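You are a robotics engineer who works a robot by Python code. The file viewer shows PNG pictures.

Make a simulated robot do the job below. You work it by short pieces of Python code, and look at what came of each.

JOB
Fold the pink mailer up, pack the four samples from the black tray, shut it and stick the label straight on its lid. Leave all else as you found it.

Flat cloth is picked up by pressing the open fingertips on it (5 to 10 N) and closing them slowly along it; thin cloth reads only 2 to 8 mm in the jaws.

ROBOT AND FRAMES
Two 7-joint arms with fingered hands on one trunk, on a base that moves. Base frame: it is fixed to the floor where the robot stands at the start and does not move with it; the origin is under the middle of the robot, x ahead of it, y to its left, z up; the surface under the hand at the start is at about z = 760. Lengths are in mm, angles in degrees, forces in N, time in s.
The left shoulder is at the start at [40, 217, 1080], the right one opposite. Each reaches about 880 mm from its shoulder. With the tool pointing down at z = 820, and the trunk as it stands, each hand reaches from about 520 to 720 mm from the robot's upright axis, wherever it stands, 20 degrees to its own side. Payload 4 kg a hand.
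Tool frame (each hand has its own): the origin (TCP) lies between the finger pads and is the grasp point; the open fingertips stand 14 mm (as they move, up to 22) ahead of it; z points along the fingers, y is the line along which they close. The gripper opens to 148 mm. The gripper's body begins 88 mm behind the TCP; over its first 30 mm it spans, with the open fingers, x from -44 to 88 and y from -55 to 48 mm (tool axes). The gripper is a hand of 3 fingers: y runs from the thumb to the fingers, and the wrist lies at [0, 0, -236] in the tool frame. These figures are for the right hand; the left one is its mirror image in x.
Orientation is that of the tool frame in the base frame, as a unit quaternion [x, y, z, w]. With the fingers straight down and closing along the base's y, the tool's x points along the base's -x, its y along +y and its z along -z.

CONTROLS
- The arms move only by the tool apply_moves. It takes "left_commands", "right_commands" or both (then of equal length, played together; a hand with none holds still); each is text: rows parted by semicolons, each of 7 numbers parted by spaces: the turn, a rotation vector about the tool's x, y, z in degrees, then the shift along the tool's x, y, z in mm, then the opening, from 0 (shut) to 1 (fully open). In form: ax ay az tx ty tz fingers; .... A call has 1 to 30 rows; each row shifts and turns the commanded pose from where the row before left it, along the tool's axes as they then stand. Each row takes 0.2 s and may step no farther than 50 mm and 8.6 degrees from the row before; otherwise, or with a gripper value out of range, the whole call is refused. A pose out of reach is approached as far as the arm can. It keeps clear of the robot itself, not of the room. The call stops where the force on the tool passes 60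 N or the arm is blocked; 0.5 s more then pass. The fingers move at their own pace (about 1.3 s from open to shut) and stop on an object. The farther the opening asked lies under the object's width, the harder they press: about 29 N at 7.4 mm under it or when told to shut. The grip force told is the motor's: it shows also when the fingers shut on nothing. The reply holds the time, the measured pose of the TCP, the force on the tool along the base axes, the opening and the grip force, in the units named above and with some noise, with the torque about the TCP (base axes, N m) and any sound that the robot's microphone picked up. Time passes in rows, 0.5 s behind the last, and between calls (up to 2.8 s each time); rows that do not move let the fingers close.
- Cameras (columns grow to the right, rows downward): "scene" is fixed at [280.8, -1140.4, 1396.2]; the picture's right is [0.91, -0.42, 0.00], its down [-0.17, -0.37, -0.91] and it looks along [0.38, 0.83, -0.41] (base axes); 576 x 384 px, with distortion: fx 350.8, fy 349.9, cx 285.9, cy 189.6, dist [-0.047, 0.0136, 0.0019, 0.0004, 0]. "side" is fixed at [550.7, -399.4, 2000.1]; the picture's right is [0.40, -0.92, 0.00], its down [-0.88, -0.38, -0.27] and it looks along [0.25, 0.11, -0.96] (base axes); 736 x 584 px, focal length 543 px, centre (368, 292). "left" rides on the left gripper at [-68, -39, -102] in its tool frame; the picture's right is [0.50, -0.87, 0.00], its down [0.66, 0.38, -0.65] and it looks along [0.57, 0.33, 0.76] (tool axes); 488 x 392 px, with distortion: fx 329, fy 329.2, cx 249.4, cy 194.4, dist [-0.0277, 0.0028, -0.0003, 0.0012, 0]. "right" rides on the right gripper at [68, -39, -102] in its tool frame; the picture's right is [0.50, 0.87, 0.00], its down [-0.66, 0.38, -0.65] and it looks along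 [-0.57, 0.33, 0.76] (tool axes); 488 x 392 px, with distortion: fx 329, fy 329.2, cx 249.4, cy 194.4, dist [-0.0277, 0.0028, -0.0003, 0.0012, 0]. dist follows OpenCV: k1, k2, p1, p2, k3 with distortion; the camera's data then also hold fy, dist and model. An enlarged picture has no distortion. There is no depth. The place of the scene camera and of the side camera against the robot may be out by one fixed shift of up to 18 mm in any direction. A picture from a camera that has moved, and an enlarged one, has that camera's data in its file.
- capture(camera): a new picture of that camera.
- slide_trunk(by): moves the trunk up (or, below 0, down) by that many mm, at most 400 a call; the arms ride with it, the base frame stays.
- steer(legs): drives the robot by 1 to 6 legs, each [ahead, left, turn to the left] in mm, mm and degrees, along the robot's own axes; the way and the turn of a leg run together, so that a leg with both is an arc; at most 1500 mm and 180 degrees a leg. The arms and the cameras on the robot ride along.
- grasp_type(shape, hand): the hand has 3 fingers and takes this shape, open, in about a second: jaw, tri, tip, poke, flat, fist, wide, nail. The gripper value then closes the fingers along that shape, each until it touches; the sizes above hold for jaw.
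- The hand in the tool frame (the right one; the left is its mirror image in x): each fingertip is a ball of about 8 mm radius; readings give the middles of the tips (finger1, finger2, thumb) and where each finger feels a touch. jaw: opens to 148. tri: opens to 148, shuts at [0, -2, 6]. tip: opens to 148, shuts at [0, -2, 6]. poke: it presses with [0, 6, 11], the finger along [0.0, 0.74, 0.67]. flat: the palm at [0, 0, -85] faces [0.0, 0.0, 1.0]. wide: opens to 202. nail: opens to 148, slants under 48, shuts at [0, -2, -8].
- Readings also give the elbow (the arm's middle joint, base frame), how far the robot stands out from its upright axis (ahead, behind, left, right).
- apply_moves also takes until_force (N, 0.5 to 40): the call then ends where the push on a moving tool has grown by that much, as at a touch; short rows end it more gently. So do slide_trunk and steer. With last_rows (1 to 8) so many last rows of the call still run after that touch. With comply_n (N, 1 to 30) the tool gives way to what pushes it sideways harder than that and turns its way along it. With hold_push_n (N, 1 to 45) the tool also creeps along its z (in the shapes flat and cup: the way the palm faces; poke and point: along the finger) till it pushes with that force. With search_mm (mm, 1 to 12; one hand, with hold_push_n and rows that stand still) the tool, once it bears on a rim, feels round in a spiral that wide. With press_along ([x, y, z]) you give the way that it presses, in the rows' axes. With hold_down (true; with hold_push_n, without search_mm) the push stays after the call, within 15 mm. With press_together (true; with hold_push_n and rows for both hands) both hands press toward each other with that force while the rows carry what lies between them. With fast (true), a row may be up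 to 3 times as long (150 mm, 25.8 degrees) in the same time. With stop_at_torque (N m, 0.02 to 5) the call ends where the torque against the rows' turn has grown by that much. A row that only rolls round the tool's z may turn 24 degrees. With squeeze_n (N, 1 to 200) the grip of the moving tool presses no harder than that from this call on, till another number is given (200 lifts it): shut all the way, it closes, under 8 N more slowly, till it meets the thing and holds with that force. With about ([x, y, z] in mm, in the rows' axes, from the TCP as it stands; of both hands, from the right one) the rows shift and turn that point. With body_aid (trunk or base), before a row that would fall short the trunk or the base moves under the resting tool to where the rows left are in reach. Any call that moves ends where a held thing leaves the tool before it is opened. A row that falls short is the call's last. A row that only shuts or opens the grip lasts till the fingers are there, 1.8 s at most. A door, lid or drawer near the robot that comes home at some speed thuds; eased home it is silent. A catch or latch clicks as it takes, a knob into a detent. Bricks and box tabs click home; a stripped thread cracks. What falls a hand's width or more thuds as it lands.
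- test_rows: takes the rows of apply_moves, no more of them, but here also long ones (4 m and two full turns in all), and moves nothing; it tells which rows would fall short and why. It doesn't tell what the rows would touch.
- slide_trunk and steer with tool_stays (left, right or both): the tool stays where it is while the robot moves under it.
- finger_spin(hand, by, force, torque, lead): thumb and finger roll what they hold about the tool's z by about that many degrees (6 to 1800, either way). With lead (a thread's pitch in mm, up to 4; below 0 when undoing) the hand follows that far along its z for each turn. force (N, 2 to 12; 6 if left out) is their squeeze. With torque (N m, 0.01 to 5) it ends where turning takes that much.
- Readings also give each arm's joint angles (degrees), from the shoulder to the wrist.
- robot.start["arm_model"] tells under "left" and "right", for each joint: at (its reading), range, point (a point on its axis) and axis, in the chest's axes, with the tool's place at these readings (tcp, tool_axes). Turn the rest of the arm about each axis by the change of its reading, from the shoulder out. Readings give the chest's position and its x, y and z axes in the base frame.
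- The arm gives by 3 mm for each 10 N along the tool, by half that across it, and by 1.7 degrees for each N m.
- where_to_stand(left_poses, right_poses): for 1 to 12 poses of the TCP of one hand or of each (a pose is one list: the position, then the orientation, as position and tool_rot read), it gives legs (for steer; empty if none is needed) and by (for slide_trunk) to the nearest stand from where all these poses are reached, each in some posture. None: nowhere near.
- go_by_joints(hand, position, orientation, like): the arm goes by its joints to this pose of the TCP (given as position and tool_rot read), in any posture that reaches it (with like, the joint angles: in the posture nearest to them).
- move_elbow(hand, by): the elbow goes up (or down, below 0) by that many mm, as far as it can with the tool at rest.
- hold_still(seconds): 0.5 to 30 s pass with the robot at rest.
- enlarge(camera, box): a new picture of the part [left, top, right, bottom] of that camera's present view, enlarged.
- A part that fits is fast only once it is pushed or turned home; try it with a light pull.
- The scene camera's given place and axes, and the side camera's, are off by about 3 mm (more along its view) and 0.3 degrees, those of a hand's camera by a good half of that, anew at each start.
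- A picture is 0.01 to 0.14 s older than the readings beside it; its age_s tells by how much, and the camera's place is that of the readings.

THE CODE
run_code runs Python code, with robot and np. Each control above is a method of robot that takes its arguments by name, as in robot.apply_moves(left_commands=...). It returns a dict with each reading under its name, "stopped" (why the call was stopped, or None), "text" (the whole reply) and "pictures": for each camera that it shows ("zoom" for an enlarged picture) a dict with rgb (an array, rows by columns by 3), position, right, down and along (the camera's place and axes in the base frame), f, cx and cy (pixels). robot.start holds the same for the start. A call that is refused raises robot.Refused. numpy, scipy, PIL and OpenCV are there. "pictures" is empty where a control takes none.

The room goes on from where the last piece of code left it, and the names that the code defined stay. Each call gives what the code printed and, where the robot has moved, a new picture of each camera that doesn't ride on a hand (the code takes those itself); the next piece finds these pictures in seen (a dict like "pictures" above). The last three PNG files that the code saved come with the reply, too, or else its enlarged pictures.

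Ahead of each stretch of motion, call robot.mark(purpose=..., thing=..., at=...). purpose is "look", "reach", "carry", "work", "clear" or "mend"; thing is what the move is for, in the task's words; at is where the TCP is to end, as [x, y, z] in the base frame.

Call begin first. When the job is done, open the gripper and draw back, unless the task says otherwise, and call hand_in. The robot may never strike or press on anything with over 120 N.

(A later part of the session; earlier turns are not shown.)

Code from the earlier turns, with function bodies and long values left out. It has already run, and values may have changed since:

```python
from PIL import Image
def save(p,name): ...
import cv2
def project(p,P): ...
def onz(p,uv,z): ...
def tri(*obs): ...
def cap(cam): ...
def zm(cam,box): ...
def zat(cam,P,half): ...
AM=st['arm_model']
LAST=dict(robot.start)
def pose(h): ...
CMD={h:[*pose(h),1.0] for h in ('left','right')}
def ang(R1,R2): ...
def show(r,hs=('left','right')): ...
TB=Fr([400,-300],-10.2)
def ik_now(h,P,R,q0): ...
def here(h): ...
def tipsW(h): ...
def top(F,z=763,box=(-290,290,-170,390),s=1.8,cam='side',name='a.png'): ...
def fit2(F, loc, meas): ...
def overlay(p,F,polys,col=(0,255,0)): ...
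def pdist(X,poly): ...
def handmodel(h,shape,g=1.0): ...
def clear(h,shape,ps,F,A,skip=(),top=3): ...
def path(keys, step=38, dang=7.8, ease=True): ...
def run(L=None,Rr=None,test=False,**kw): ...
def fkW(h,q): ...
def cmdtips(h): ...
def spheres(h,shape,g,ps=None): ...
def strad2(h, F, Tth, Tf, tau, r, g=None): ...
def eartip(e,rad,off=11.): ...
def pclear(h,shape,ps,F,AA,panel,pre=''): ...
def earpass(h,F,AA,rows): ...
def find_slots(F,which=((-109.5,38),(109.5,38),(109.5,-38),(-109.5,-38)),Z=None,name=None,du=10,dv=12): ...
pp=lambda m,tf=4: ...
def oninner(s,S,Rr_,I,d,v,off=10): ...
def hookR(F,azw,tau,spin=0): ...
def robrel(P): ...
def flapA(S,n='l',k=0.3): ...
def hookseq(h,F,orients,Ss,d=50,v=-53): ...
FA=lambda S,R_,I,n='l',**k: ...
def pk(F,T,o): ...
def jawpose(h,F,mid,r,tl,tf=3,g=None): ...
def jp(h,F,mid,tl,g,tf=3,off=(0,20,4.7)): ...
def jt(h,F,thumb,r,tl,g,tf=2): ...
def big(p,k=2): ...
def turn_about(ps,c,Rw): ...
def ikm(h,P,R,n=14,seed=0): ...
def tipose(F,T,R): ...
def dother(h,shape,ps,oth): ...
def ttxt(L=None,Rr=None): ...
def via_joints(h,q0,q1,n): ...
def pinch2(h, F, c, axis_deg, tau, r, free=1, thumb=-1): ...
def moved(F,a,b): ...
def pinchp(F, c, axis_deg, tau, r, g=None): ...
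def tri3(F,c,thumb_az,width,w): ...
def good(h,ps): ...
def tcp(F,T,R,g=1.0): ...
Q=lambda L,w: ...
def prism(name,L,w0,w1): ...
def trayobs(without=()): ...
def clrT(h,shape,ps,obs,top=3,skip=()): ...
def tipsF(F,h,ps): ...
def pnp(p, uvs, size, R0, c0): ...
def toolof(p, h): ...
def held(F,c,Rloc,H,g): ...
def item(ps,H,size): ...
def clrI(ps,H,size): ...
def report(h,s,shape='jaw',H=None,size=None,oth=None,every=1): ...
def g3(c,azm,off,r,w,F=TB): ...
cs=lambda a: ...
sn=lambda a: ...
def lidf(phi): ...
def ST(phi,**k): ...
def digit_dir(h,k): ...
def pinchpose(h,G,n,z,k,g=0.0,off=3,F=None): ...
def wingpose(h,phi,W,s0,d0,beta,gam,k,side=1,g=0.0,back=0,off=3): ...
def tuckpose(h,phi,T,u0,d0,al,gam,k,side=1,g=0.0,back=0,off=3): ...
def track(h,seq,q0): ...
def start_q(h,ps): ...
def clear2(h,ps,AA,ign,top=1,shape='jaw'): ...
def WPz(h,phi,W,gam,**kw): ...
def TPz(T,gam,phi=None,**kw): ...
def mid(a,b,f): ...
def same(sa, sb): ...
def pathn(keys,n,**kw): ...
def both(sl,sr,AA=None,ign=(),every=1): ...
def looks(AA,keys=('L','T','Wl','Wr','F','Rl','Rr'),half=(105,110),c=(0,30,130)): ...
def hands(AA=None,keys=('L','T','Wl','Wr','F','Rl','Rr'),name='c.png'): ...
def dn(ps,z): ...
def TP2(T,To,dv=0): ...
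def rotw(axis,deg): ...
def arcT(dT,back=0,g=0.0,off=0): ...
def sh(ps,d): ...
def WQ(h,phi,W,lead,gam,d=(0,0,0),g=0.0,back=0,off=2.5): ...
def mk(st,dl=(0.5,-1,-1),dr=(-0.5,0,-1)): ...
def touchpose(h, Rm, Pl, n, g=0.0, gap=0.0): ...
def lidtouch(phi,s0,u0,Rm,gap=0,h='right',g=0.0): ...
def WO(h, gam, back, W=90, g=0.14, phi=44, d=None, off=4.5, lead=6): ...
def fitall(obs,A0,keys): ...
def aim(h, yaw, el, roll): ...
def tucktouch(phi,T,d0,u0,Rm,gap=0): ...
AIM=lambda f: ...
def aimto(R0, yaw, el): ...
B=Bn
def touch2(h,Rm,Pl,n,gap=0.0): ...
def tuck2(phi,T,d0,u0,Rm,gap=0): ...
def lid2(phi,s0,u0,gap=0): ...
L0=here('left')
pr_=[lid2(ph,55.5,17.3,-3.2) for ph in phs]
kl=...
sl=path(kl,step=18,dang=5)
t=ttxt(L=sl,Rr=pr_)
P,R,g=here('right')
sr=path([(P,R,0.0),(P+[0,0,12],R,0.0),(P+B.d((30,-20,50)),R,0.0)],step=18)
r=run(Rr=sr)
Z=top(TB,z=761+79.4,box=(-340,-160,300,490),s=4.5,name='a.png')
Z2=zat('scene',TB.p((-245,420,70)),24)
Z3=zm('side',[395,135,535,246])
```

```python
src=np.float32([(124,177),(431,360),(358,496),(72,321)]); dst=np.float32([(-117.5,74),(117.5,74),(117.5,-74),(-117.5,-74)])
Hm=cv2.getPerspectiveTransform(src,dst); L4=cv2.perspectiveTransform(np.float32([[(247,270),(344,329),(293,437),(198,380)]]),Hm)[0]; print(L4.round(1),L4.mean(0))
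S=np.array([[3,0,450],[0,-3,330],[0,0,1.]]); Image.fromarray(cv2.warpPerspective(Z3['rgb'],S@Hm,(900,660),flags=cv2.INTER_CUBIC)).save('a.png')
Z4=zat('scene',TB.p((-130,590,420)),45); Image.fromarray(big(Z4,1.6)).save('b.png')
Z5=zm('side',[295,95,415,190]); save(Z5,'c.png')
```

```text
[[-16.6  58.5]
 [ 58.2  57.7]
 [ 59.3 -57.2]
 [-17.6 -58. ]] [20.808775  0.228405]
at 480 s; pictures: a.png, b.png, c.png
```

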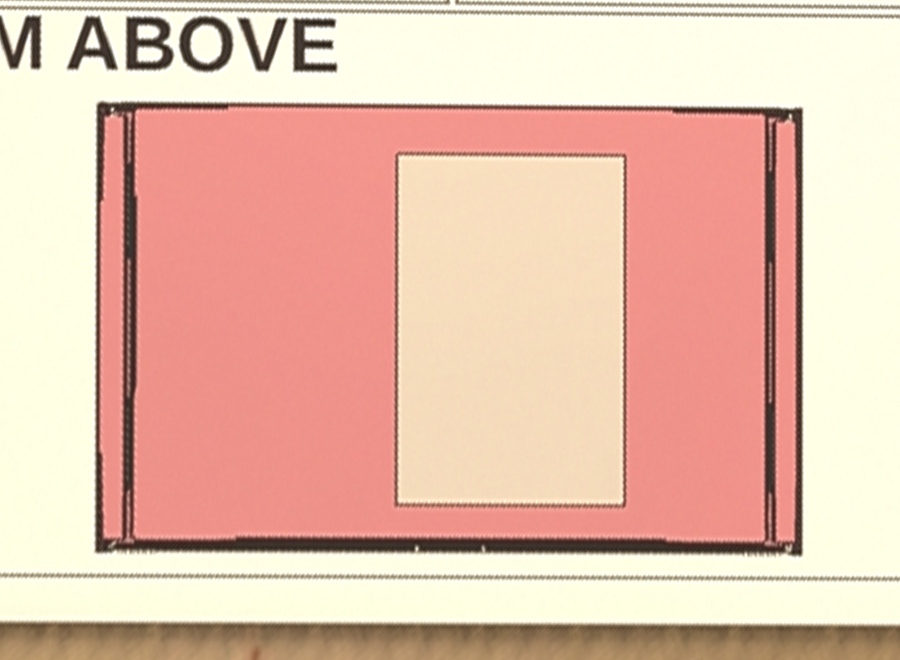

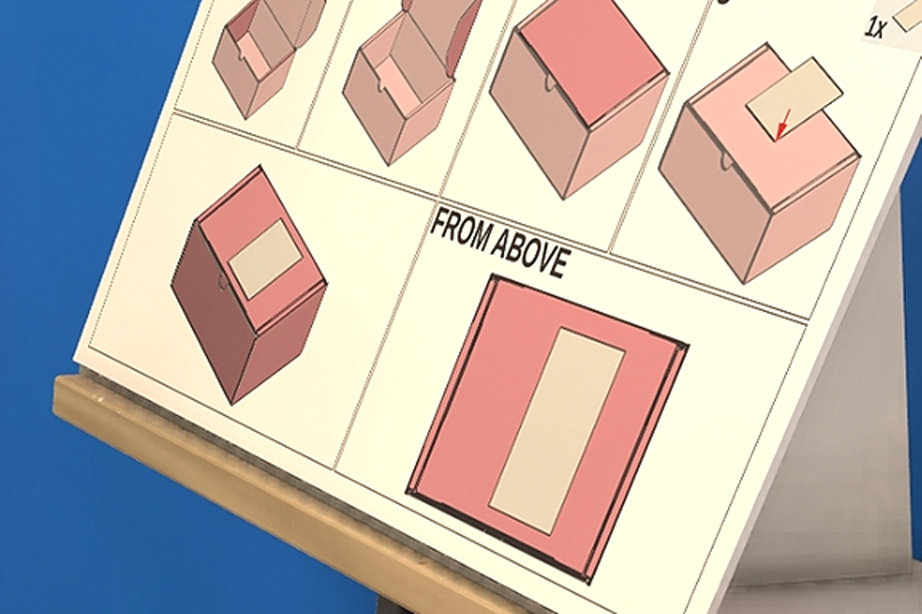

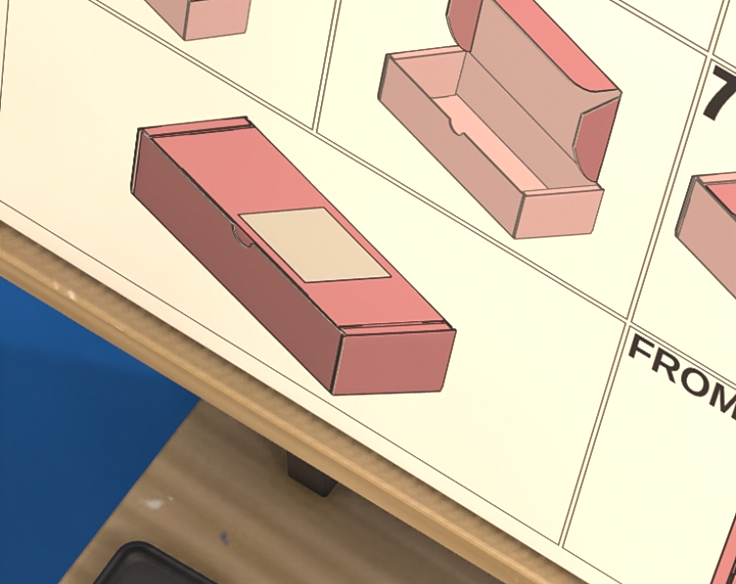

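```python
cn=np.array([(226,654),(569,681),(610,168),(267.5,141)],float); cn=np.c_[-340+cn[:,0]/4.5,490-cn[:,1]/4.5]; print(cn.round(1))
LF=fit2(TB,[(-38.2,-57.2),(38.2,-57.2),(38.2,57.2),(-38.2,57.2)],cn); print(TB.inv(LF.O),LF.a-TB.a)
for uv_side,uv_sc in (((267.5,141),(640,187)),((610,168),(752,366)),((569,681),(117,411))):
    X3=TB.p((-340+uv_side[0]/4.5,490-uv_side[1]/4.5,79.4)); print(TB.inv(tri((Z,project(Z,X3)[0]),(Z2,np.array(uv_sc)/1.7-0.2))[0]).round(1))
def labobs():
    o=prism('disp',[(-59,-88),(59,-88),(59,24),(-59,24)],0,79); o.update(prism('bar',[(-50,26),(50,26),(50,33.5),(-50,33.5)],75.5,79)); o['label']=Q([(-38,-57),(38,-57),(38,57),(-38,57)],79.4); o['floor']=Q([(-125,-190),(90,-190),(90,230),(-125,230)],8)
    return o
def clrL(h,ps,top=3,skip=()):
    L,N=handmodel(h,'jaw',ps[2]); X=(ps[0]+L[:,:3]@ps[1].T-LF.O)@LF.M; out=[]
    for k,poly in labobs().items():
        if k in skip: continue
        d=pdist(X,poly)-L[:,3]; out+=[(round(float(x),1),N[i],k) for i,x in enumerate(d)]
    return sorted(out)[:top]
def labpose(yaw,k,G=(-28.5,47.5,79.4),g=0.0,off=2.5,back=0,el=0):
    z=np.array([cs(yaw)*cs(el),sn(yaw)*cs(el),-sn(el)]); return pinchpose('left',np.array(G,float)-back*z,np.array([0,0,-1.]),z,k,g,off,F=LF)
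for yaw in (10,14,18):
    for k in (0,1,2):
        ps=labpose(yaw,k,g=0.2,off=5.5); o=[]
        for j7 in (-120,0,120):
            q,e=ik_now('left',ps[0],ps[1],np.array([55,50,-50,50,90,-80,j7],float)); o.append((round(e,1),q.round().astype(int).tolist()))
        print(yaw,k,min(o),clrL('left',ps,2,('label',)),clrL('left',labpose(yaw,k,g=0.03),1,('label',)))
```

```text
[[-289.8  344.7]
 [-213.6  338.7]
 [-204.4  452.7]
 [-280.6  458.7]]
fit [-247.1  398.7] -4.57 res [0.1 0.1 0.  0.1]
[-247.08333333  398.66666667    0.        ] -4.568512039046928
[-280.6  459.    79. ]
[-204.6  453.    78.5]
[-213.3  338.9   79.8]
10 0 (np.float64(3.8), [56, 53, -74, 11, -36, 120, 28]) [(7.4, 'th1.5', 'disp_s2'), (7.4, 'th1.5', 'disp_s3')] [(0.6, 'f10.0', 'bar_s2')]
10 1 (np.float64(3.8), [56, 53, -74, 11, -36, 120, -92]) [(7.4, 'f11.5', 'disp_s2'), (7.4, 'f11.5', 'disp_s3')] [(0.6, 'f20.0', 'bar_s2')]
10 2 (np.float64(4.4), [49, 49, -1, 14, 162, -123, 59]) [(7.4, 'f21.5', 'disp_s2'), (7.4, 'f21.5', 'disp_s3')] [(0.6, 'th0.0', 'bar_s2')]
14 0 (np.float64(0.1), [48, 61, -63, 31, -28, 100, 37]) [(5.0, 'th1.5', 'disp_s2'), (5.0, 'th1.5', 'disp_s3')] [(0.7, 'f10.0', 'bar_s2')]
14 1 (np.float64(0.1), [48, 61, -63, 31, -28, 100, -83]) [(5.0, 'f11.5', 'disp_s2'), (5.0, 'f11.5', 'disp_s3')] [(0.7, 'f20.0', 'bar_s2')]
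14 2 (np.float64(0.3), [37, 50, 2, 31, 162, -110, 58]) [(5.0, 'f21.5', 'disp_s2'), (5.0, 'f21.5', 'disp_s3')] [(0.7, 'th0.0', 'bar_s2')]
18 0 (np.float64(0.0), [37, 64, -49, 43, -27, 86, 44]) [(2.7, 'th1.5', 'disp_s2'), (2.7, 'th1.5', 'disp_s3')] [(0.8, 'f10.0', 'bar_s2')]
18 1 (np.float64(0.0), [37, 64, -49, 43, -27, 86, -76]) [(2.7, 'f11.5', 'disp_s2'), (2.7, 'f11.5', 'disp_s3')] [(0.8, 'f20.0', 'bar_s2')]
18 2 (np.float64(0.3), [27, 52, 3, 43, 162, -96, 55]) [(2.7, 'f21.5', 'disp_s2'), (2.7, 'f21.5', 'disp_s3')] [(0.8, 'th0.0', 'bar_s2')]
at 480 s; pictures: none, as the robot has not moved
```

```python
YAW=15; GL=(-28.5,47.5,79.4)
L0=here('left'); A=ST(-1,T=86,Wl=89,Wr=89)
for k in (1,2):
    PRE=labpose(YAW,k,g=0.22,off=6,back=52)
    kl=[L0,(TB.p((-60,150,175)),mid(L0,PRE,0.25)[1],0.0),(TB.p((-270,260,175)),mid(L0,PRE,0.6)[1],0.22),(TB.p((-350,375,135)),mid(L0,PRE,0.88)[1],0.22),PRE]
    sl=path(kl,step=40,dang=8); sl=[(a_,b_,0.0 if i<4 else 0.22) for i,(a_,b_,_) in enumerate(sl)]
    Qs,e,m=track('left',sl+[labpose(YAW,k)],LAST['left_joint angles']); print(k,len(sl),e,m,Qs[::4].round(),Qs[-1].round())
    print(min(clrL('left',ps,1) for ps in sl),min(clear('left','jaw',ps,B,A,top=1) for ps in sl)); print(ttxt(L=sl+[labpose(YAW,k)]))
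    if k==1: s1=sl
```

```text
1 17 233.56902772710902 2.0 [[ 118.   44. -133.  142.   28.  -44.   49.]
 [ 134.   84. -145.  142.   50.  -27.  -22.]
 [ 137.  116. -131.  126.  129.  -47. -119.]
 [ 161.  119. -144.   86.  159.  -78. -159.]
 [ 168.  125. -145.   49.  161. -108. -170.]] [ 168.  128. -145.   56.  154.  -99. -170.]
[(13.1, 'f10.0', 'disp_s2')] [(21.4, 'wrist', 'table')]
left hand would fall short: row 2, 3, 4, 5, 6, 7 (row 2: joint 4 at its end (1 is at the shoulder); short by 17.0 mm and 2.0 degrees; another posture of the arm reaches the last pose; with body_aid the robot looks for a place from which the rows are in reach)
2 22 166.75274887203824 2.0 [[ 117.   44. -131.  139.   32.  -36.   53.]
 [ 148.   63. -145.  138.   -1.    4.   82.]
 [ 129.   94. -137.  117.  -44.   51.  118.]
 [ 128.   98. -139.   93.  -35.   77.  118.]
 [ 109.   85. -145.   66.  -11.   98.  115.]
 [  74.   64. -145.   31.   18.  120.  128.]] [  74.   59. -144.   34.   26.  110.  136.]
[(13.1, 'f20.0', 'disp_s2')] [(21.4, 'wrist', 'table')]
OK
at 480 s; pictures: scene, side
```

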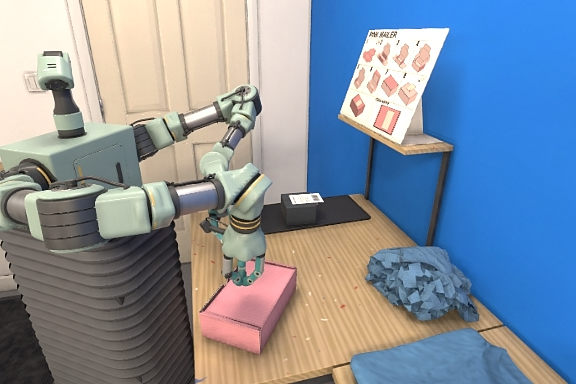

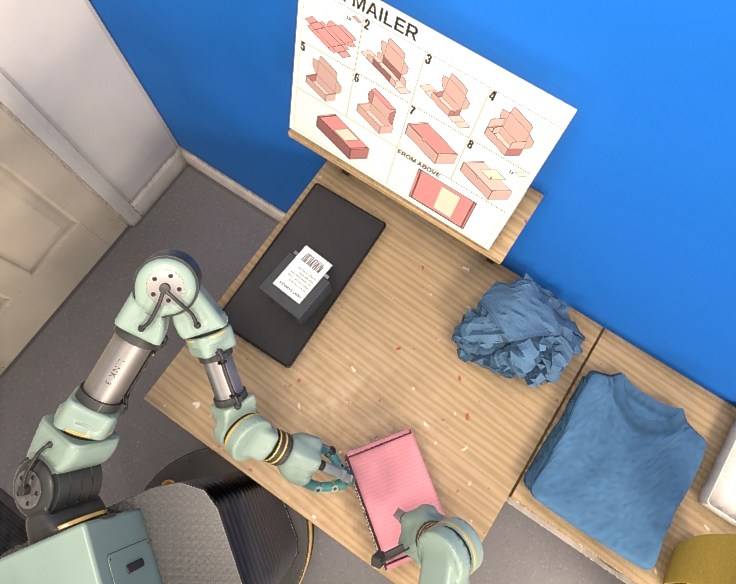

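```python
q0=np.array(LAST['left_joint angles'],float)
for k,j7 in ((1,97),(2,-23)):
    PRE=labpose(YAW,k,g=0.22,off=6,back=52); UP=labpose(YAW,k,G=(-40,44,125),g=0.22,off=6,back=52,el=12)
    q1,e=ik_now('left',UP[0],UP[1],np.array([60,65,-70,45,145,-100,j7],float)); print(k,q1.round(),e)
    for f in np.linspace(0,1,7):
        P,R,pts=fkW('left',q0+(q1-q0)*f); ps=(P,R,0.22); print('  ',TB.inv(P).round(),(TB.M.T@R[:,2]).round(2),clrL('left',ps,1),clear('left','jaw',ps,B,A,top=1),TB.inv(pts[3]).round())
```

```text
1 [ 168.  -21.  -30.    4.  142. -138. -170.] 1075.8300269795918
   [ 73.  97. 139.] [ 0.78  0.1  -0.61] [(202.2, 'cam', 'floor')] [(43.4, 'th0.0', 'F')] [-316.  202.  424.]
   [183. 216. 350.] [ 0.81  0.51 -0.3 ] [(343.8, 'cam', 'disp_s0')] [(231.1, 'cam', 'Rl')] [-266.  172.  491.]
   [206. 223. 579.] [ 0.7   0.71 -0.06] [(536.0, 'cam', 'disp_s0')] [(448.2, 'f12.0', 'L')] [-227.  121.  553.]
   [180. 156. 733.] [ 0.65  0.76 -0.07] [(702.2, 'f12.0', 'disp_s0')] [(608.6, 'f12.0', 'L')] [-199.   53.  603.]
   [154.  51. 797.] [ 0.73  0.64 -0.24] [(783.9, 'f12.0', 'disp_s0')] [(694.9, 'f12.0', 'F')] [-179.  -25.  637.]
   [141. -73. 795.] [ 0.82  0.34 -0.46] [(840.8, 'f12.0', 'disp_s0')] [(706.9, 'f20.0', 'F')] [-166. -108.  653.]
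   [ 133. -197.  747.] [ 0.75 -0.05 -0.66] [(857.5, 'f22.0', 'floor')] [(684.9, 'f20.0', 'Sr')] [-157. -188.  648.]
2 [ 168.  -21.  -33.    4.  138. -137. -170.] 989.9782693378828
   [ 73.  97. 139.] [ 0.78  0.1  -0.61] [(202.2, 'cam', 'floor')] [(43.4, 'th0.0', 'F')] [-316.  202.  424.]
   [183. 218. 349.] [ 0.81  0.51 -0.29] [(342.4, 'cam', 'disp_s0')] [(230.3, 'cam', 'Rl')] [-266.  172.  490.]
   [206. 227. 579.] [ 0.69  0.72 -0.05] [(535.3, 'cam', 'disp_s0')] [(447.8, 'f12.0', 'L')] [-227.  121.  552.]
   [178. 164. 736.] [ 0.63  0.78 -0.04] [(701.9, 'f12.0', 'disp_s0')] [(610.8, 'f12.0', 'L')] [-198.   54.  603.]
   [151.  65. 802.] [ 0.7   0.69 -0.21] [(783.1, 'f12.0', 'disp_s0')] [(698.5, 'f12.0', 'F')] [-178.  -25.  637.]
   [140. -52. 799.] [ 0.8   0.42 -0.43] [(837.5, 'f12.0', 'disp_s0')] [(708.4, 'f20.0', 'F')] [-165. -108.  652.]
   [ 136. -173.  749.] [ 0.76  0.06 -0.65] [(851.7, 'f22.0', 'floor')] [(679.9, 'f20.0', 'Sr')] [-156. -189.  648.]
at 480 s; pictures: none, as the robot has not moved
```

```python
def ikall(h,ps,n=40,seed=0):
    rng=np.random.default_rng(seed); lo,hi=np.array(AM[h]['range']).T; out=[]
    for i in range(n):
        q=np.array([rng.uniform(20,110),rng.uniform(20,80),rng.uniform(-120,-20),rng.uniform(40,110),rng.uniform(-150,150),rng.uniform(-130,130),rng.uniform(-150,150)])
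        q,e=ik_now(h,ps[0],ps[1],q)
        if e<1: out.append(q)
    return out
for k in (1,2):
    for nm,ps in (('grip',labpose(YAW,k)),('pre',labpose(YAW,k,g=0.22,off=6,back=52)),('up',labpose(YAW+8,k,G=(-40,30,125),g=0.22,off=6,back=52,el=12))):
        o=ikall('left',ps); neg=[q for q in o if q[5]<0 and q[4]>0]; neg.sort(key=lambda q:q[4]); print(k,nm,len(o),[q.round().astype(int).tolist() for q in neg[:1]+neg[len(neg)//2:len(neg)//2+1]])
```

```text
1 grip 28 [[39, 42, 35, 33, 136, -123, -170], [39, 42, 35, 33, 136, -123, -170]]
1 pre 24 []
1 up 31 [[11, 55, 30, 70, 141, -95, -159], [4, 63, 20, 70, 152, -82, -170]]
2 grip 26 [[75, 42, 145, 33, 10, -147, 53], [34, 50, 2, 33, 162, -106, 57]]
2 pre 22 [[67, 48, 145, 22, 18, -149, 61], [38, 52, 9, 22, 162, -121, 61]]
2 up 22 [[16, 50, 36, 70, 136, -105, 88], [3, 64, 19, 70, 154, -81, 68]]
at 480 s; pictures: none, as the robot has not moved
```

```python
k=0
for nm,ps in (('grip',labpose(YAW,k)),('pre',labpose(YAW,k,g=0.22,off=6,back=45)),('up',labpose(YAW+8,k,G=(-42,25,125),g=0.22,off=6,back=50,el=12))):
    o=[q for q in ikall('left',ps) if q[5]>0]; o.sort(key=lambda q:q[2]); print(nm,[q.round().astype(int).tolist() for q in o[::max(1,len(o)//4)]])
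UP=labpose(YAW+8,k,G=(-42,25,125),g=0.22,off=6,back=50,el=12)
q1,e=ik_now('left',UP[0],UP[1],np.array([55,75,-75,70,-30,80,30],float)); print(q1.round(),e)
for f in np.linspace(0,1,9):
    P,R,pts=fkW('left',q0+(q1-q0)*f); ps=(P,R,0.22); print('  ',TB.inv(P).round(),(TB.M.T@R[:,2]).round(2),round(ang(R,mid(L0,UP,f)[1])),clrL('left',ps,1),clear('left','jaw',ps,B,A,top=1),TB.inv(pts[3]).round(),TB.inv(pts[5]).round())
```

```text
grip [[75, 58, -145, 33, 26, 110, 16], [61, 63, -101, 34, 0, 100, 28], [45, 62, -59, 34, -29, 96, 39], [39, 59, -37, 34, -46, 97, 44], [35, 53, -11, 33, -71, 102, 48]]
pre [[69, 59, -145, 25, 23, 121, 14], [58, 63, -102, 25, -4, 112, 24], [45, 62, -57, 25, -35, 108, 34], [41, 60, -42, 25, -48, 109, 37], [38, 57, -16, 25, -71, 112, 40]]
up [[118, 88, -145, 71, -5, 66, 49], [79, 89, -104, 71, -8, 66, 51], [50, 89, -74, 71, -10, 65, 53], [6, 87, -26, 71, -14, 65, 56], [-2, 68, 16, 71, -63, 76, 80]]
[ 50.  89. -74.  71. -10.  65.  53.] 0.02628715076831691
   [ 73.  97. 139.] [ 0.78  0.1  -0.61] 0 [(202.2, 'cam', 'floor')] [(43.4, 'th0.0', 'F')] [-316.  202.  424.] [-112.   73.  283.]
   [ 93. 127. 145.] [ 0.86  0.03 -0.51] 8 [(201.4, 'cam', 'floor')] [(45.4, 'th0.5', 'Il')] [-348.  211.  379.] [-109.  120.  266.]
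   [ 93. 174. 150.] [ 0.91  0.01 -0.41] 13 [(161.9, 'wrist', 'disp_s0')] [(45.5, 'th0.5', 'Rl')] [-383.  209.  339.] [-122.  171.  246.]
   [ 69. 232. 150.] [ 0.95  0.04 -0.31] 17 [(105.2, 'wrist', 'disp_s0')] [(61.2, 'th0.0', 'Rl')] [-421.  199.  305.] [-155.  223.  222.]
   [ 20. 291. 143.] [ 0.97  0.08 -0.23] 17 [(58.7, 'wrist', 'disp_s0')] [(92.2, 'th2.0', 'table')] [-460.  182.  282.] [-209.  271.  197.]
   [-52. 344. 132.] [ 0.97  0.15 -0.18] 16 [(32.0, 'wrist', 'disp_s0')] [(78.9, 'th2.0', 'table')] [-498.  159.  268.] [-281.  309.  176.]
   [-140.  383.  125.] [ 0.96  0.21 -0.17] 12 [(-9.9, 'th2.0', 'disp_s1')] [(70.1, 'th2.0', 'table')] [-533.  133.  266.] [-367.  333.  164.]
   [-239.  405.  126.] [ 0.95  0.26 -0.18] 7 [(-8.1, 'th2.0', 'disp_top')] [(71.9, 'th2.0', 'table')] [-564.  106.  276.] [-462.  343.  168.]
   [-338.  410.  143.] [ 0.93  0.31 -0.21] 0 [(40.8, 'th0.0', 'disp_s3')] [(90.0, 'th2.0', 'table')] [-589.   80.  296.] [-556.  337.  192.]
at 480 s; pictures: none, as the robot has not moved
```

```python
PRE=labpose(YAW,0,g=0.22,off=6,back=45)
Rq=lambda f:fkW('left',q0+(q1-q0)*f)[1]
kl=[L0,(TB.p((60,190,158)),Rq(0.28),0.0),(TB.p((-20,295,168)),Rq(0.52),0.1),(TB.p((-170,375,168)),Rq(0.76),0.22),(TB.p((-285,402,160)),Rq(0.92),0.22),(TB.p((-330,420,128)),mid(UP,PRE,0.35)[1],0.22),PRE]
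sl=path(kl,step=40,dang=8); sl=[(a_,b_,0.0 if i<4 else 0.22) for i,(a_,b_,_) in enumerate(sl)]
Qs,e,m=track('left',sl+[labpose(YAW,0)],LAST['left_joint angles']); print(len(sl),e,m,Qs[::2].round(),Qs[-1].round())
print([clrL('left',ps,1)[0][0] for ps in sl],min(clear('left','jaw',ps,B,A,top=1) for ps in sl),min(dother('left','jaw',ps,spheres('right','jaw',0)) for ps in sl)); print(ttxt(L=sl+[labpose(YAW,0)]))
```

```text
18 0.17190171721714043 19.11972183995114 [[ 112.   43. -128.  135.   28.  -36.   54.]
 [ 105.   53. -122.  127.   21.  -19.   54.]
 [  97.   60. -115.  117.   16.   -3.   54.]
 [  93.   68. -111.  109.   14.   12.   52.]
 [  94.   74. -114.  102.   11.   25.   51.]
 [  96.   79. -117.   95.    6.   36.   53.]
 [  98.   85. -119.   87.   -1.   47.   55.]
 [  96.   87. -120.   76.   -5.   61.   52.]
 [  76.   71. -127.   43.    9.  100.   24.]
 [  69.   61. -125.   34.   14.  104.   21.]] [  69.   61. -125.   34.   14.  104.   21.]
[192.2, 182.3, 169.9, 140.8, 116.6, 99.6, 85.3, 75.7, 62.3, 43.7, 33.8, 33.0, 31.8, 29.4, 35.1, 28.0, 11.7, 8.6] [(21.4, 'wrist', 'table')] 93.8
OK
at 480 s; pictures: scene, side
```

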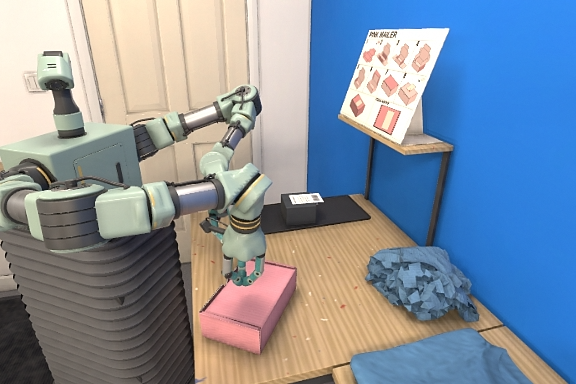

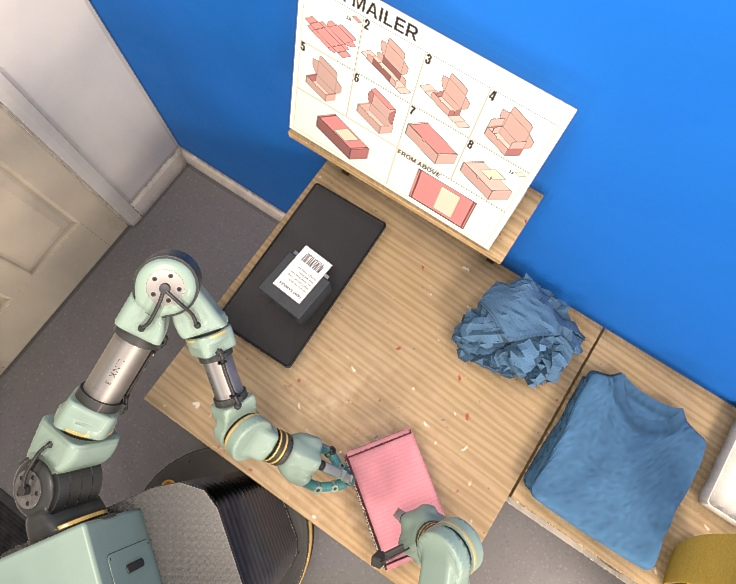

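```python
print(TB.inv(onz(cap('side'),(183,152),0)).round(),TB.inv(onz(cap('side'),(130,230),0)).round())
PRE=labpose(YAW,0,G=(-28.5,51.5,79.4),g=0.22,off=6,back=42)
kl[-1]=PRE; kl[-2]=(TB.p((-328,428,126)),mid(UP,PRE,0.4)[1],0.22)
sl=path(kl,step=40,dang=8); sl=[(a_,b_,0.0 if i<4 else 0.22) for i,(a_,b_,_) in enumerate(sl)]
t=ttxt(L=sl); print(t,[clrL('left',ps,1)[0][0] for ps in sl[-5:]])
if t=='OK':
    robot.mark(purpose='reach',thing='label',at=[float(x) for x in labpose(YAW,0)[0]])
    r=run(L=sl); show(r,('left',)); print(LAST['left_fingertips'],[LF.inv(x).round(1) for x in tipsW('left')],LF.inv(CMD['left'][0]).round(1),LF.inv(pose('left')[0]).round(1))
    pl=cap('left'); print(LF.inv(toolof(pl,'left')[0]).round(1),ang(toolof(pl,'left')[1],CMD['left'][1]))
    LBP=[np.array([(-38,-57,79.4),(38,-57,79.4),(38,57,79.4),(-38,57,79.4),(-38,-57,79.4)])]
    Image.fromarray(cv2.resize(overlay(pl,LF,LBP),None,fx=2,fy=2,interpolation=cv2.INTER_CUBIC)).save('a.png')
    Z=top(LF,z=761+79.4,box=(-130,70,-70,110),s=4,name='b.png'); Z2=zat('scene',LF.p((-30,45,75)),30); Image.fromarray(big(Z2,1.5)).save('c.png')
```

```text
[-1202.   720.  -761.] [-1156.   335.  -761.]
OK [29.5, 34.7, 27.0, 11.7, 10.1]
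stopped: None t 484.9
left P [887.5, -62.0, 848.0] F [-1.1, 0.2, -0.4] T [0.01, 0.01, 0.03] w 32.0 g 0.2 q [63.0, 64.0, -116.0, 28.0, 6.0, 111.0, 21.0]
   left joints allow a turn about the tool's z of : [200.0, -150.0]
[[-20.6, 11.4, 5.8], [20.6, 11.8, 6.3], [-0.8, -23.5, 5.7]] [array([-65.3,  14.7,  98.4]), array([-75.7,  54.6,  98.8]), array([-70.6,  33.7,  63.5])] [-74.9  39.1  85.4] [-76.4  33.   87. ]
[-77.6  33.9  87.2] 0.5222892771593768
at 485 s; pictures: scene, side, a.png, b.png, c.png
```

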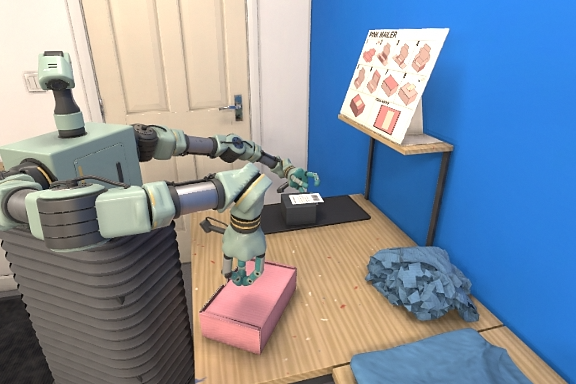

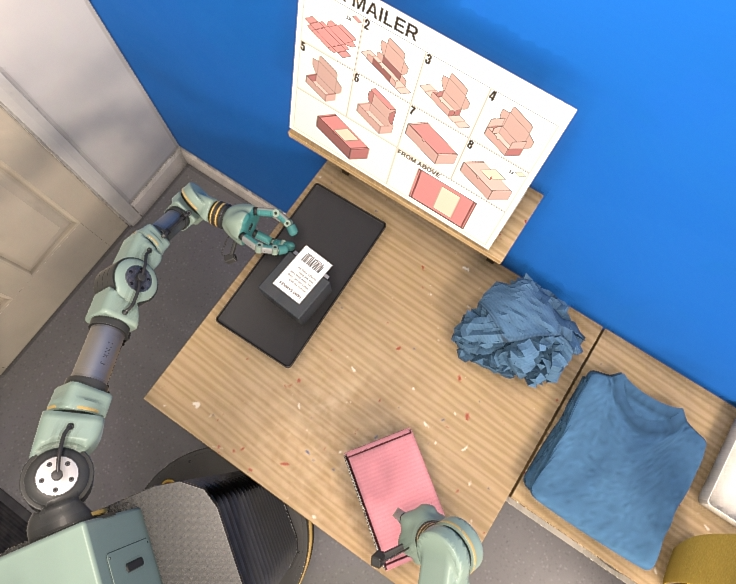

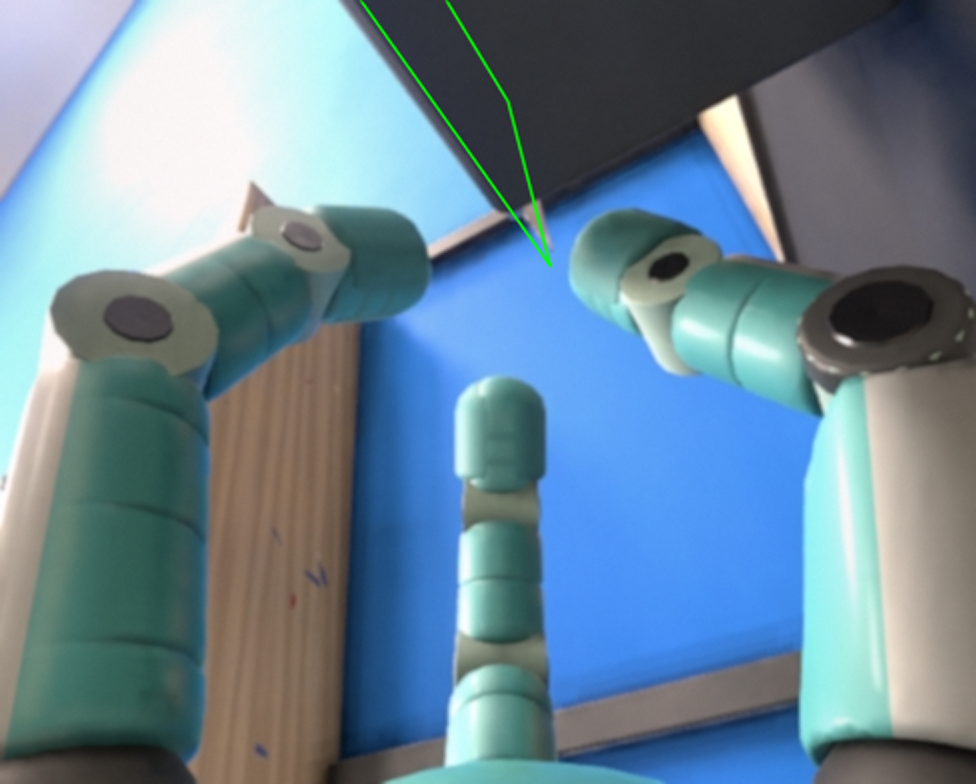

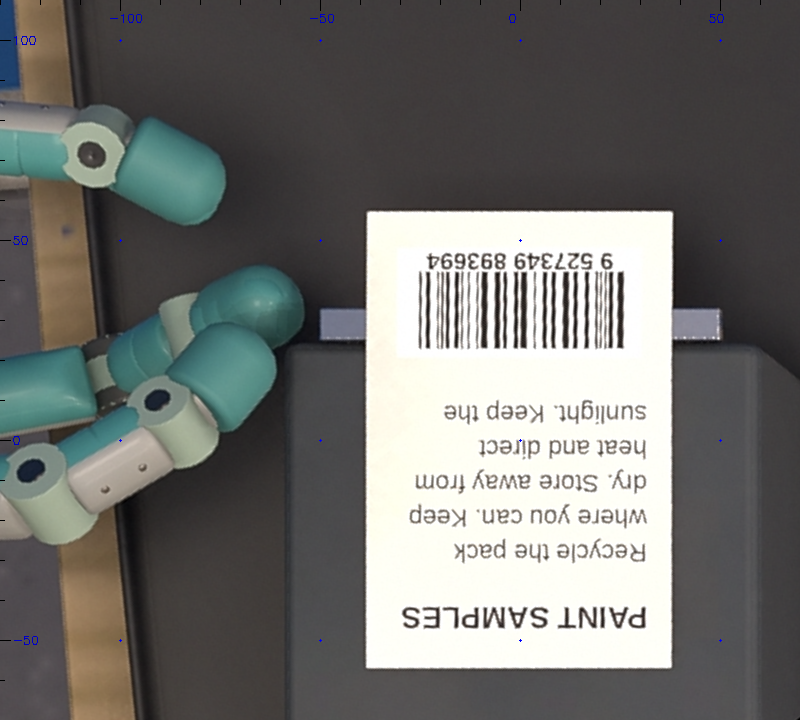

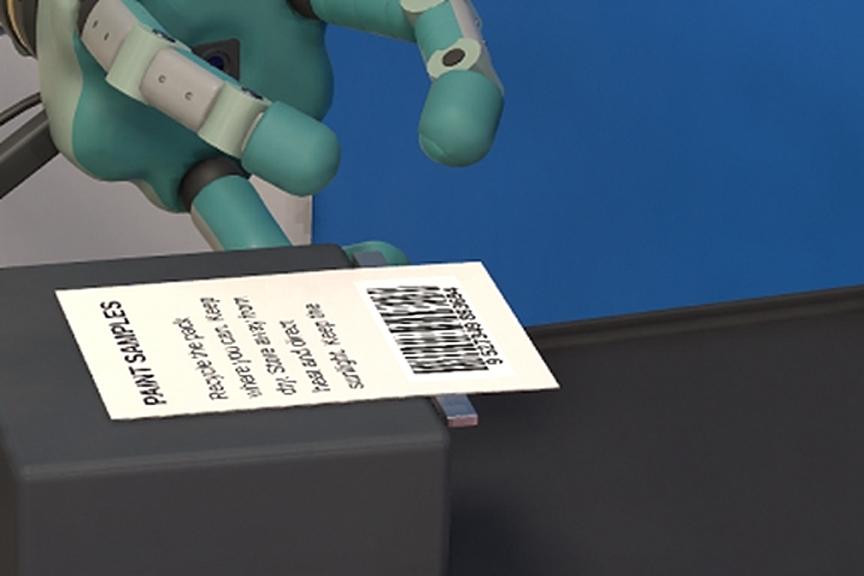

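```python
import inspect
p=cap('side'); s_=cap('scene'); l_=cap('left')
Image.fromarray(big(p,1.5)).save('a.png'); Image.fromarray(big(s_,2)).save('b.png'); Image.fromarray(big(l_,2)).save('c.png')
show(LAST)
print(LF.inv(pose('left')[0]), LF.inv(CMD['left'][0]), [LF.inv(t).round(1) for t in tipsW('left')])
```

```text
stopped: None t 484.9
left P [887.5, -62.0, 848.0] F [-1.1, 0.2, -0.4] T [0.01, 0.01, 0.03] w 32.0 g 0.2 q [63.0, 64.0, -116.0, 28.0, 6.0, 111.0, 21.0]
right P [457.2, -536.8, 895.5] F [-0.7, 0.6, -0.3] T [-0.02, -0.03, 0.0] w 0.0 g 29.2 q [102.0, 22.0, -102.0, 79.0, 145.0, -103.0, 28.0]
   arm_model : {'left': {'at': [105.94, 5.72, -97.35, 92.8, -105.64, 100.76, -35.88], 'range': [[-66.0, 170.0], [-23.0, 147.0], [-147.0, 147.0], [2.0, 144.0], [-164.0, 164.0], [-164.0, 164.0], [-172.0, 172.0]], 'point': [[35.8, 148.4, 0.7], [35.8, 218.5, 0.6], [140.5, 229.5, 30.9], [388.8, 225.4, 98.9], [425.1, 138.9, 97.5], [440.9, -48.2, 77.3], [441.3, -48.4, 22.3]], 'axis': [[0.0, -1.0, 0.0018], [-0.2784, 0.0017, 0.9605], [-0.9557, -0.1002, -0.2768], [0.2638, 0.1256, -0.9564], [-0.0837, 0.9907, 0.107], [0.6978, 0.5094, 0.5035], [-0.0067, 0.0027, 1.0]], 'slides': [False, False, False, False, False, False, False], 'tcp': [442.5, -48.9, -158.4], 'tool_axes': [[-1.0, -0.0008, -0.0067], [-0.0008, 1.0, -0.0027], [0.0067, -0.0027, -1.0]]}, 'right': {'at': [-11.94, 133.17, 4.73, 121.13, 144.37, -72.61, -40.98], 'range': [[-66.0, 170.0], [-23.0, 147.0], [-147.0, 147.0], [2.0, 144.0], [-164.0, 164.0], [-164.0, 164.0], [-172.0, 172.0]], 'point': [[35.8, -144.5, 1.2], [35.8, -214.6, 1.4], [51.0, -294.4, 74.9], [116.2, -478.9, 242.2], [204.0, -459.0, 215.4], [350.1, -378.8, 126.7], [350.5, -378.9, 71.7]], 'axis': [[0.0, -1.0, 0.0018], [-0.9792, 0.0004, 0.203], [0.1389, -0.7281, 0.6712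], [0.0669, 0.6831, 0.7272], [0.7739, 0.4245, -0.4699], [0.6576, -0.5682, -0.4946], [0.0067, -0.0021, -1.0]], 'slides': [False, False, False, False, False, False, False], 'tcp': [351.7, -379.3, -109.0], 'tool_axes': [[-1.0, -0.001, -0.0067], [-0.001, 1.0, -0.0021], [0.0067, -0.0021, -1.0]]}}
   right joints allow a turn about the tool's z of : [170.0, -240.0]
   left joints allow a turn about the tool's z of : [200.0, -150.0]
   left_touch : [[-4.7, 3.2, 6.3], None, None]
   stopped in row 6 (left hand) : the force on the tool changed by as much as was asked; the commanded pose now lies on the row's line, as far along as the tool got
   left_still pressing with : 38
   stopped in row 5 (left hand) : the force on the tool changed by as much as was asked; the commanded pose now lies on the row's line, as far along as the tool got
   right_touch : [[4.6, 2.6, 4.9], None, None]
   stopped in row 7 (right hand) : the force on the tool changed by as much as was asked; the commanded pose now lies on the row's line, as far along as the tool got
   stopped in row 8 (right hand) : the force on the tool changed by as much as was asked; the commanded pose now lies on the row's line, as far along as the tool got
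   left_mean force : [-0.22, -0.23, 0.06]
   right_mean force : [0.04, 0.11, 0.07]
   stopped in row 5 (right hand) : the force on the tool changed by as much as was asked; the commanded pose now lies on the row's line, as far along as the tool got
   stopped in row 6 (right hand) : the force on the tool changed by as much as was asked; the commanded pose now lies on the row's line, as far along as the tool got
   stopped in row 4 (right hand) : the force on the tool changed by as much as was asked; the commanded pose now lies on the row's line, as far along as the tool got
   right_still pressing with : 10.5
   right hand out of reach, approached as far as the arm can : row 7 (row 7: joint 3, 5 at its end (1 is at the shoulder); short by 27.0 mm and 3.0 degrees)
   left hand out of reach, approached as far as the arm can : row 11 (row 11: joint 4 at its end (1 is at the shoulder); short by 8.0 mm and 3.0 degrees)
   heard : click, click
   stopped in row 2 (left hand) : the held thing left the tool; the commanded pose is now the measured one
   stopped in row 8 (left hand) : the force on the tool changed by as much as was asked; the commanded pose now lies on the row's line, as far along as the tool got
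[-76.35556046  33.00558383  87.        ] [-74.86443966  39.07668584  85.4       ] [array([-65.3,  14.7,  98.4]), array([-75.7,  54.6,  98.8]), array([-70.6,  33.7,  63.5])]
at 485 s; pictures: a.png, b.png, c.png
```

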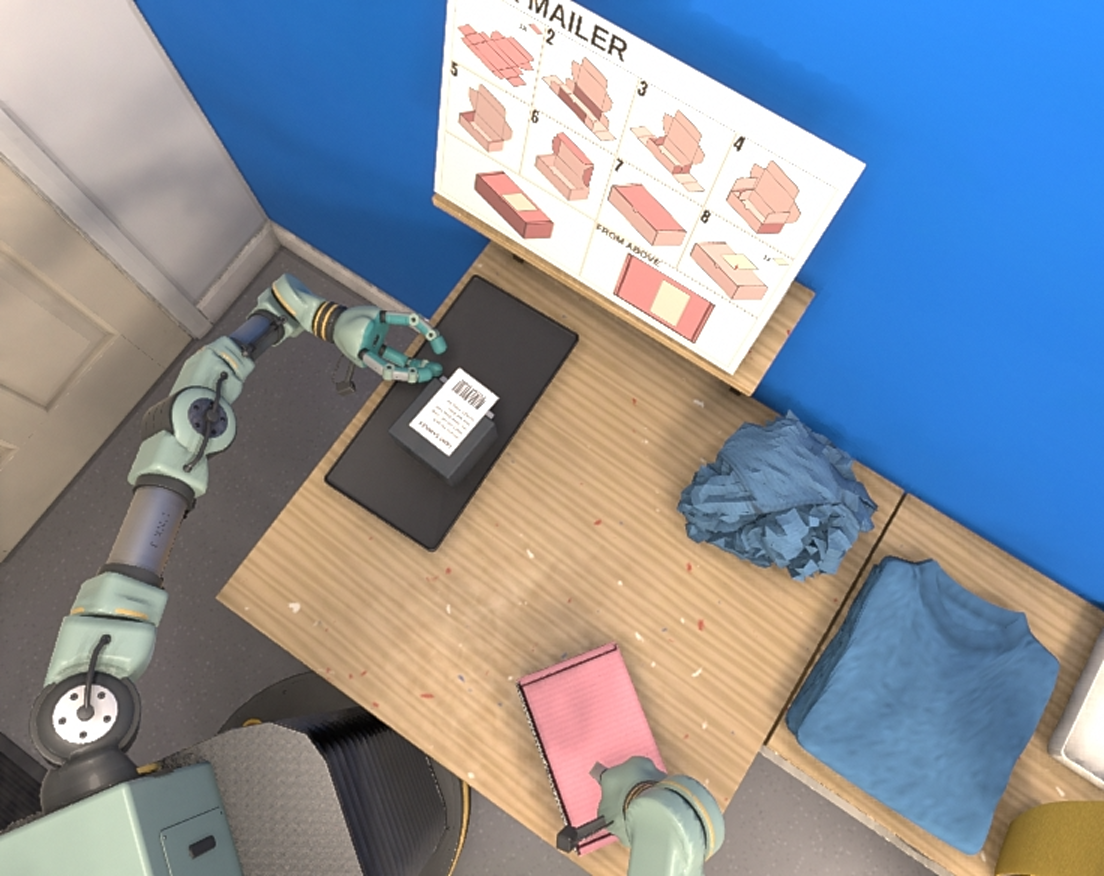

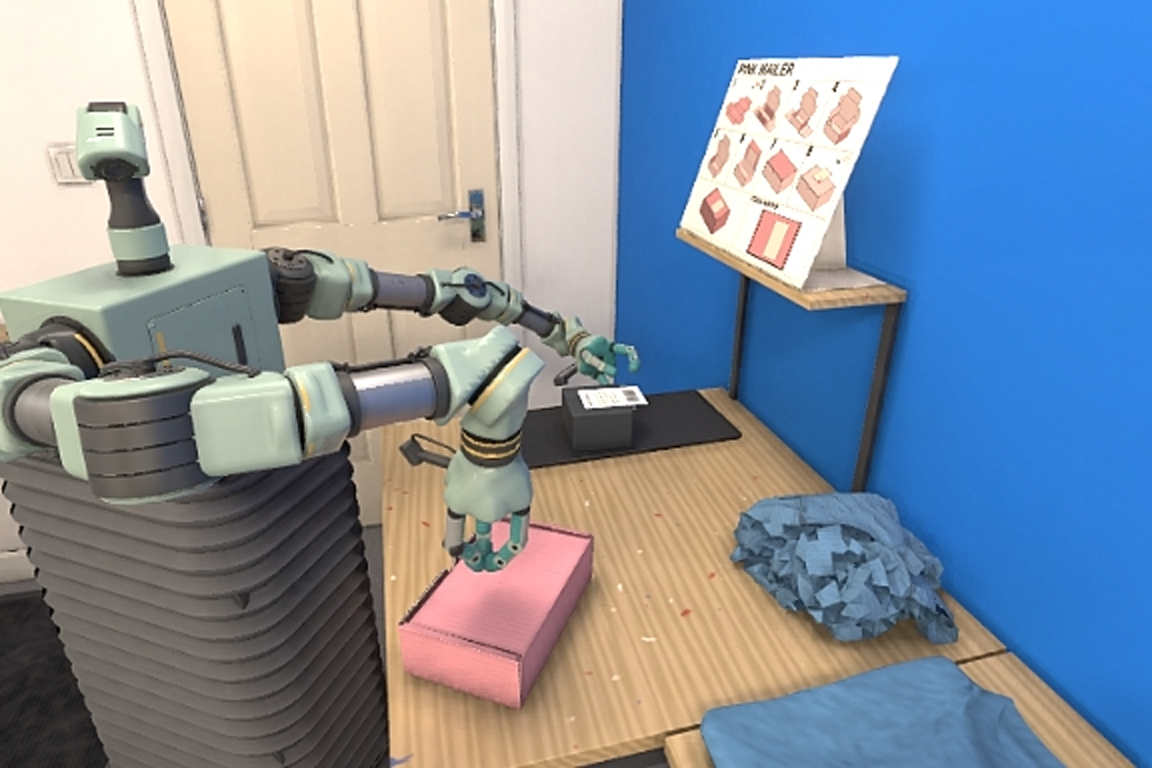

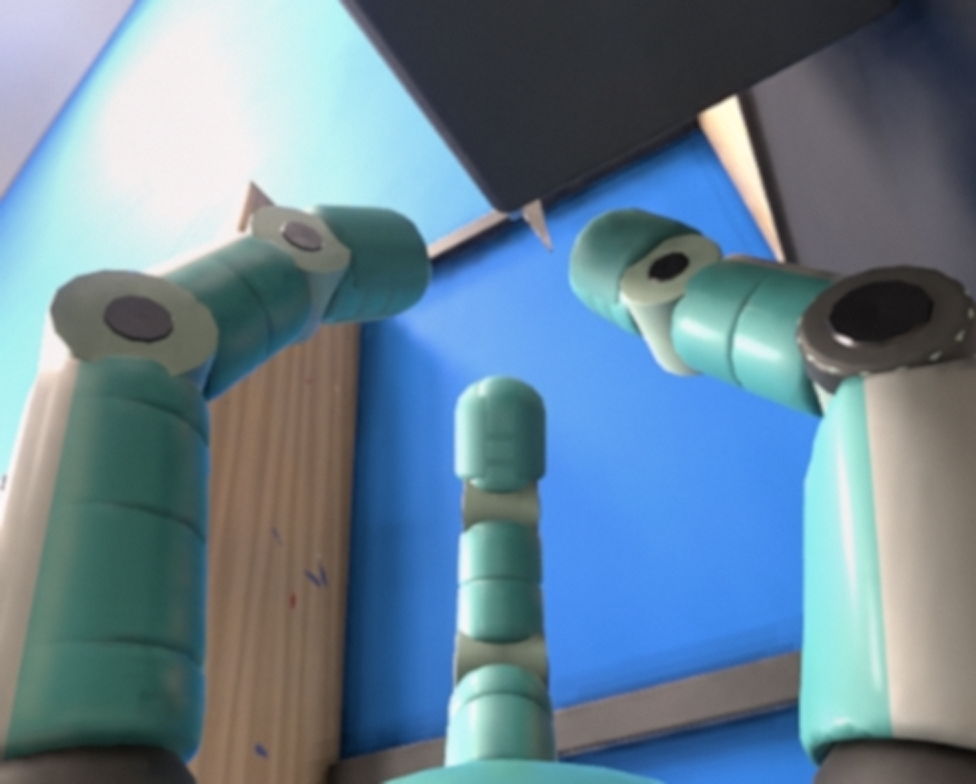

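```python
Z=zat('side',LF.p(-40,30,79),62); 
lab=[(-38,-57,79.2),(38,-57,79.2),(38,57,79.2),(-38,57,79.2),(-38,-57,79.2)]
im=overlay(Z,LF,[lab])
for t in tipsW('left'):
    uv=project(Z,t)[0]; cv2.circle(im,tuple(int(x) for x in uv),4,(255,0,0),1)
Image.fromarray(cv2.resize(im,None,fx=1.4,fy=1.4,interpolation=cv2.INTER_CUBIC)).save('a.png')
Z2=zat('scene',LF.p(-20,30,79),48); im=overlay(Z2,LF,[lab])
for t in tipsW('left'):
    uv=project(Z2,t)[0]; cv2.circle(im,tuple(int(x) for x in uv),4,(255,0,0),1)
Image.fromarray(cv2.resize(im,None,fx=1.8,fy=1.8,interpolation=cv2.INTER_CUBIC)).save('b.png')
im=overlay(l_,LF,[lab]); Image.fromarray(cv2.resize(im,None,fx=2,fy=2,interpolation=cv2.INTER_CUBIC)).save('c.png')
print([LF.inv(t).round(1) for t in cmdtips('left')])
print(LF.M.T@pose('left')[1], LF.M.T@CMD['left'][1])
```

```text
[array([-65.8,  16.6,  99. ]), array([-76.5,  57.3,  99. ]), array([-71.2,  37. ,  63. ])]
[[-2.64475292e-01 -3.67319431e-04  9.64392392e-01]
 [ 9.64391424e-01  1.36588052e-03  2.64475547e-01]
 [-1.41439179e-03  9.99999000e-01 -7.00193954e-06]] [[-2.58819045e-01 -1.61584550e-16  9.65925826e-01]
 [ 9.65925826e-01 -4.03550046e-17  2.58819045e-01]
 [-3.03576608e-18  1.00000000e+00  1.66533454e-16]]
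at 485 s; pictures: scene, side, a.png, b.png, c.png
```

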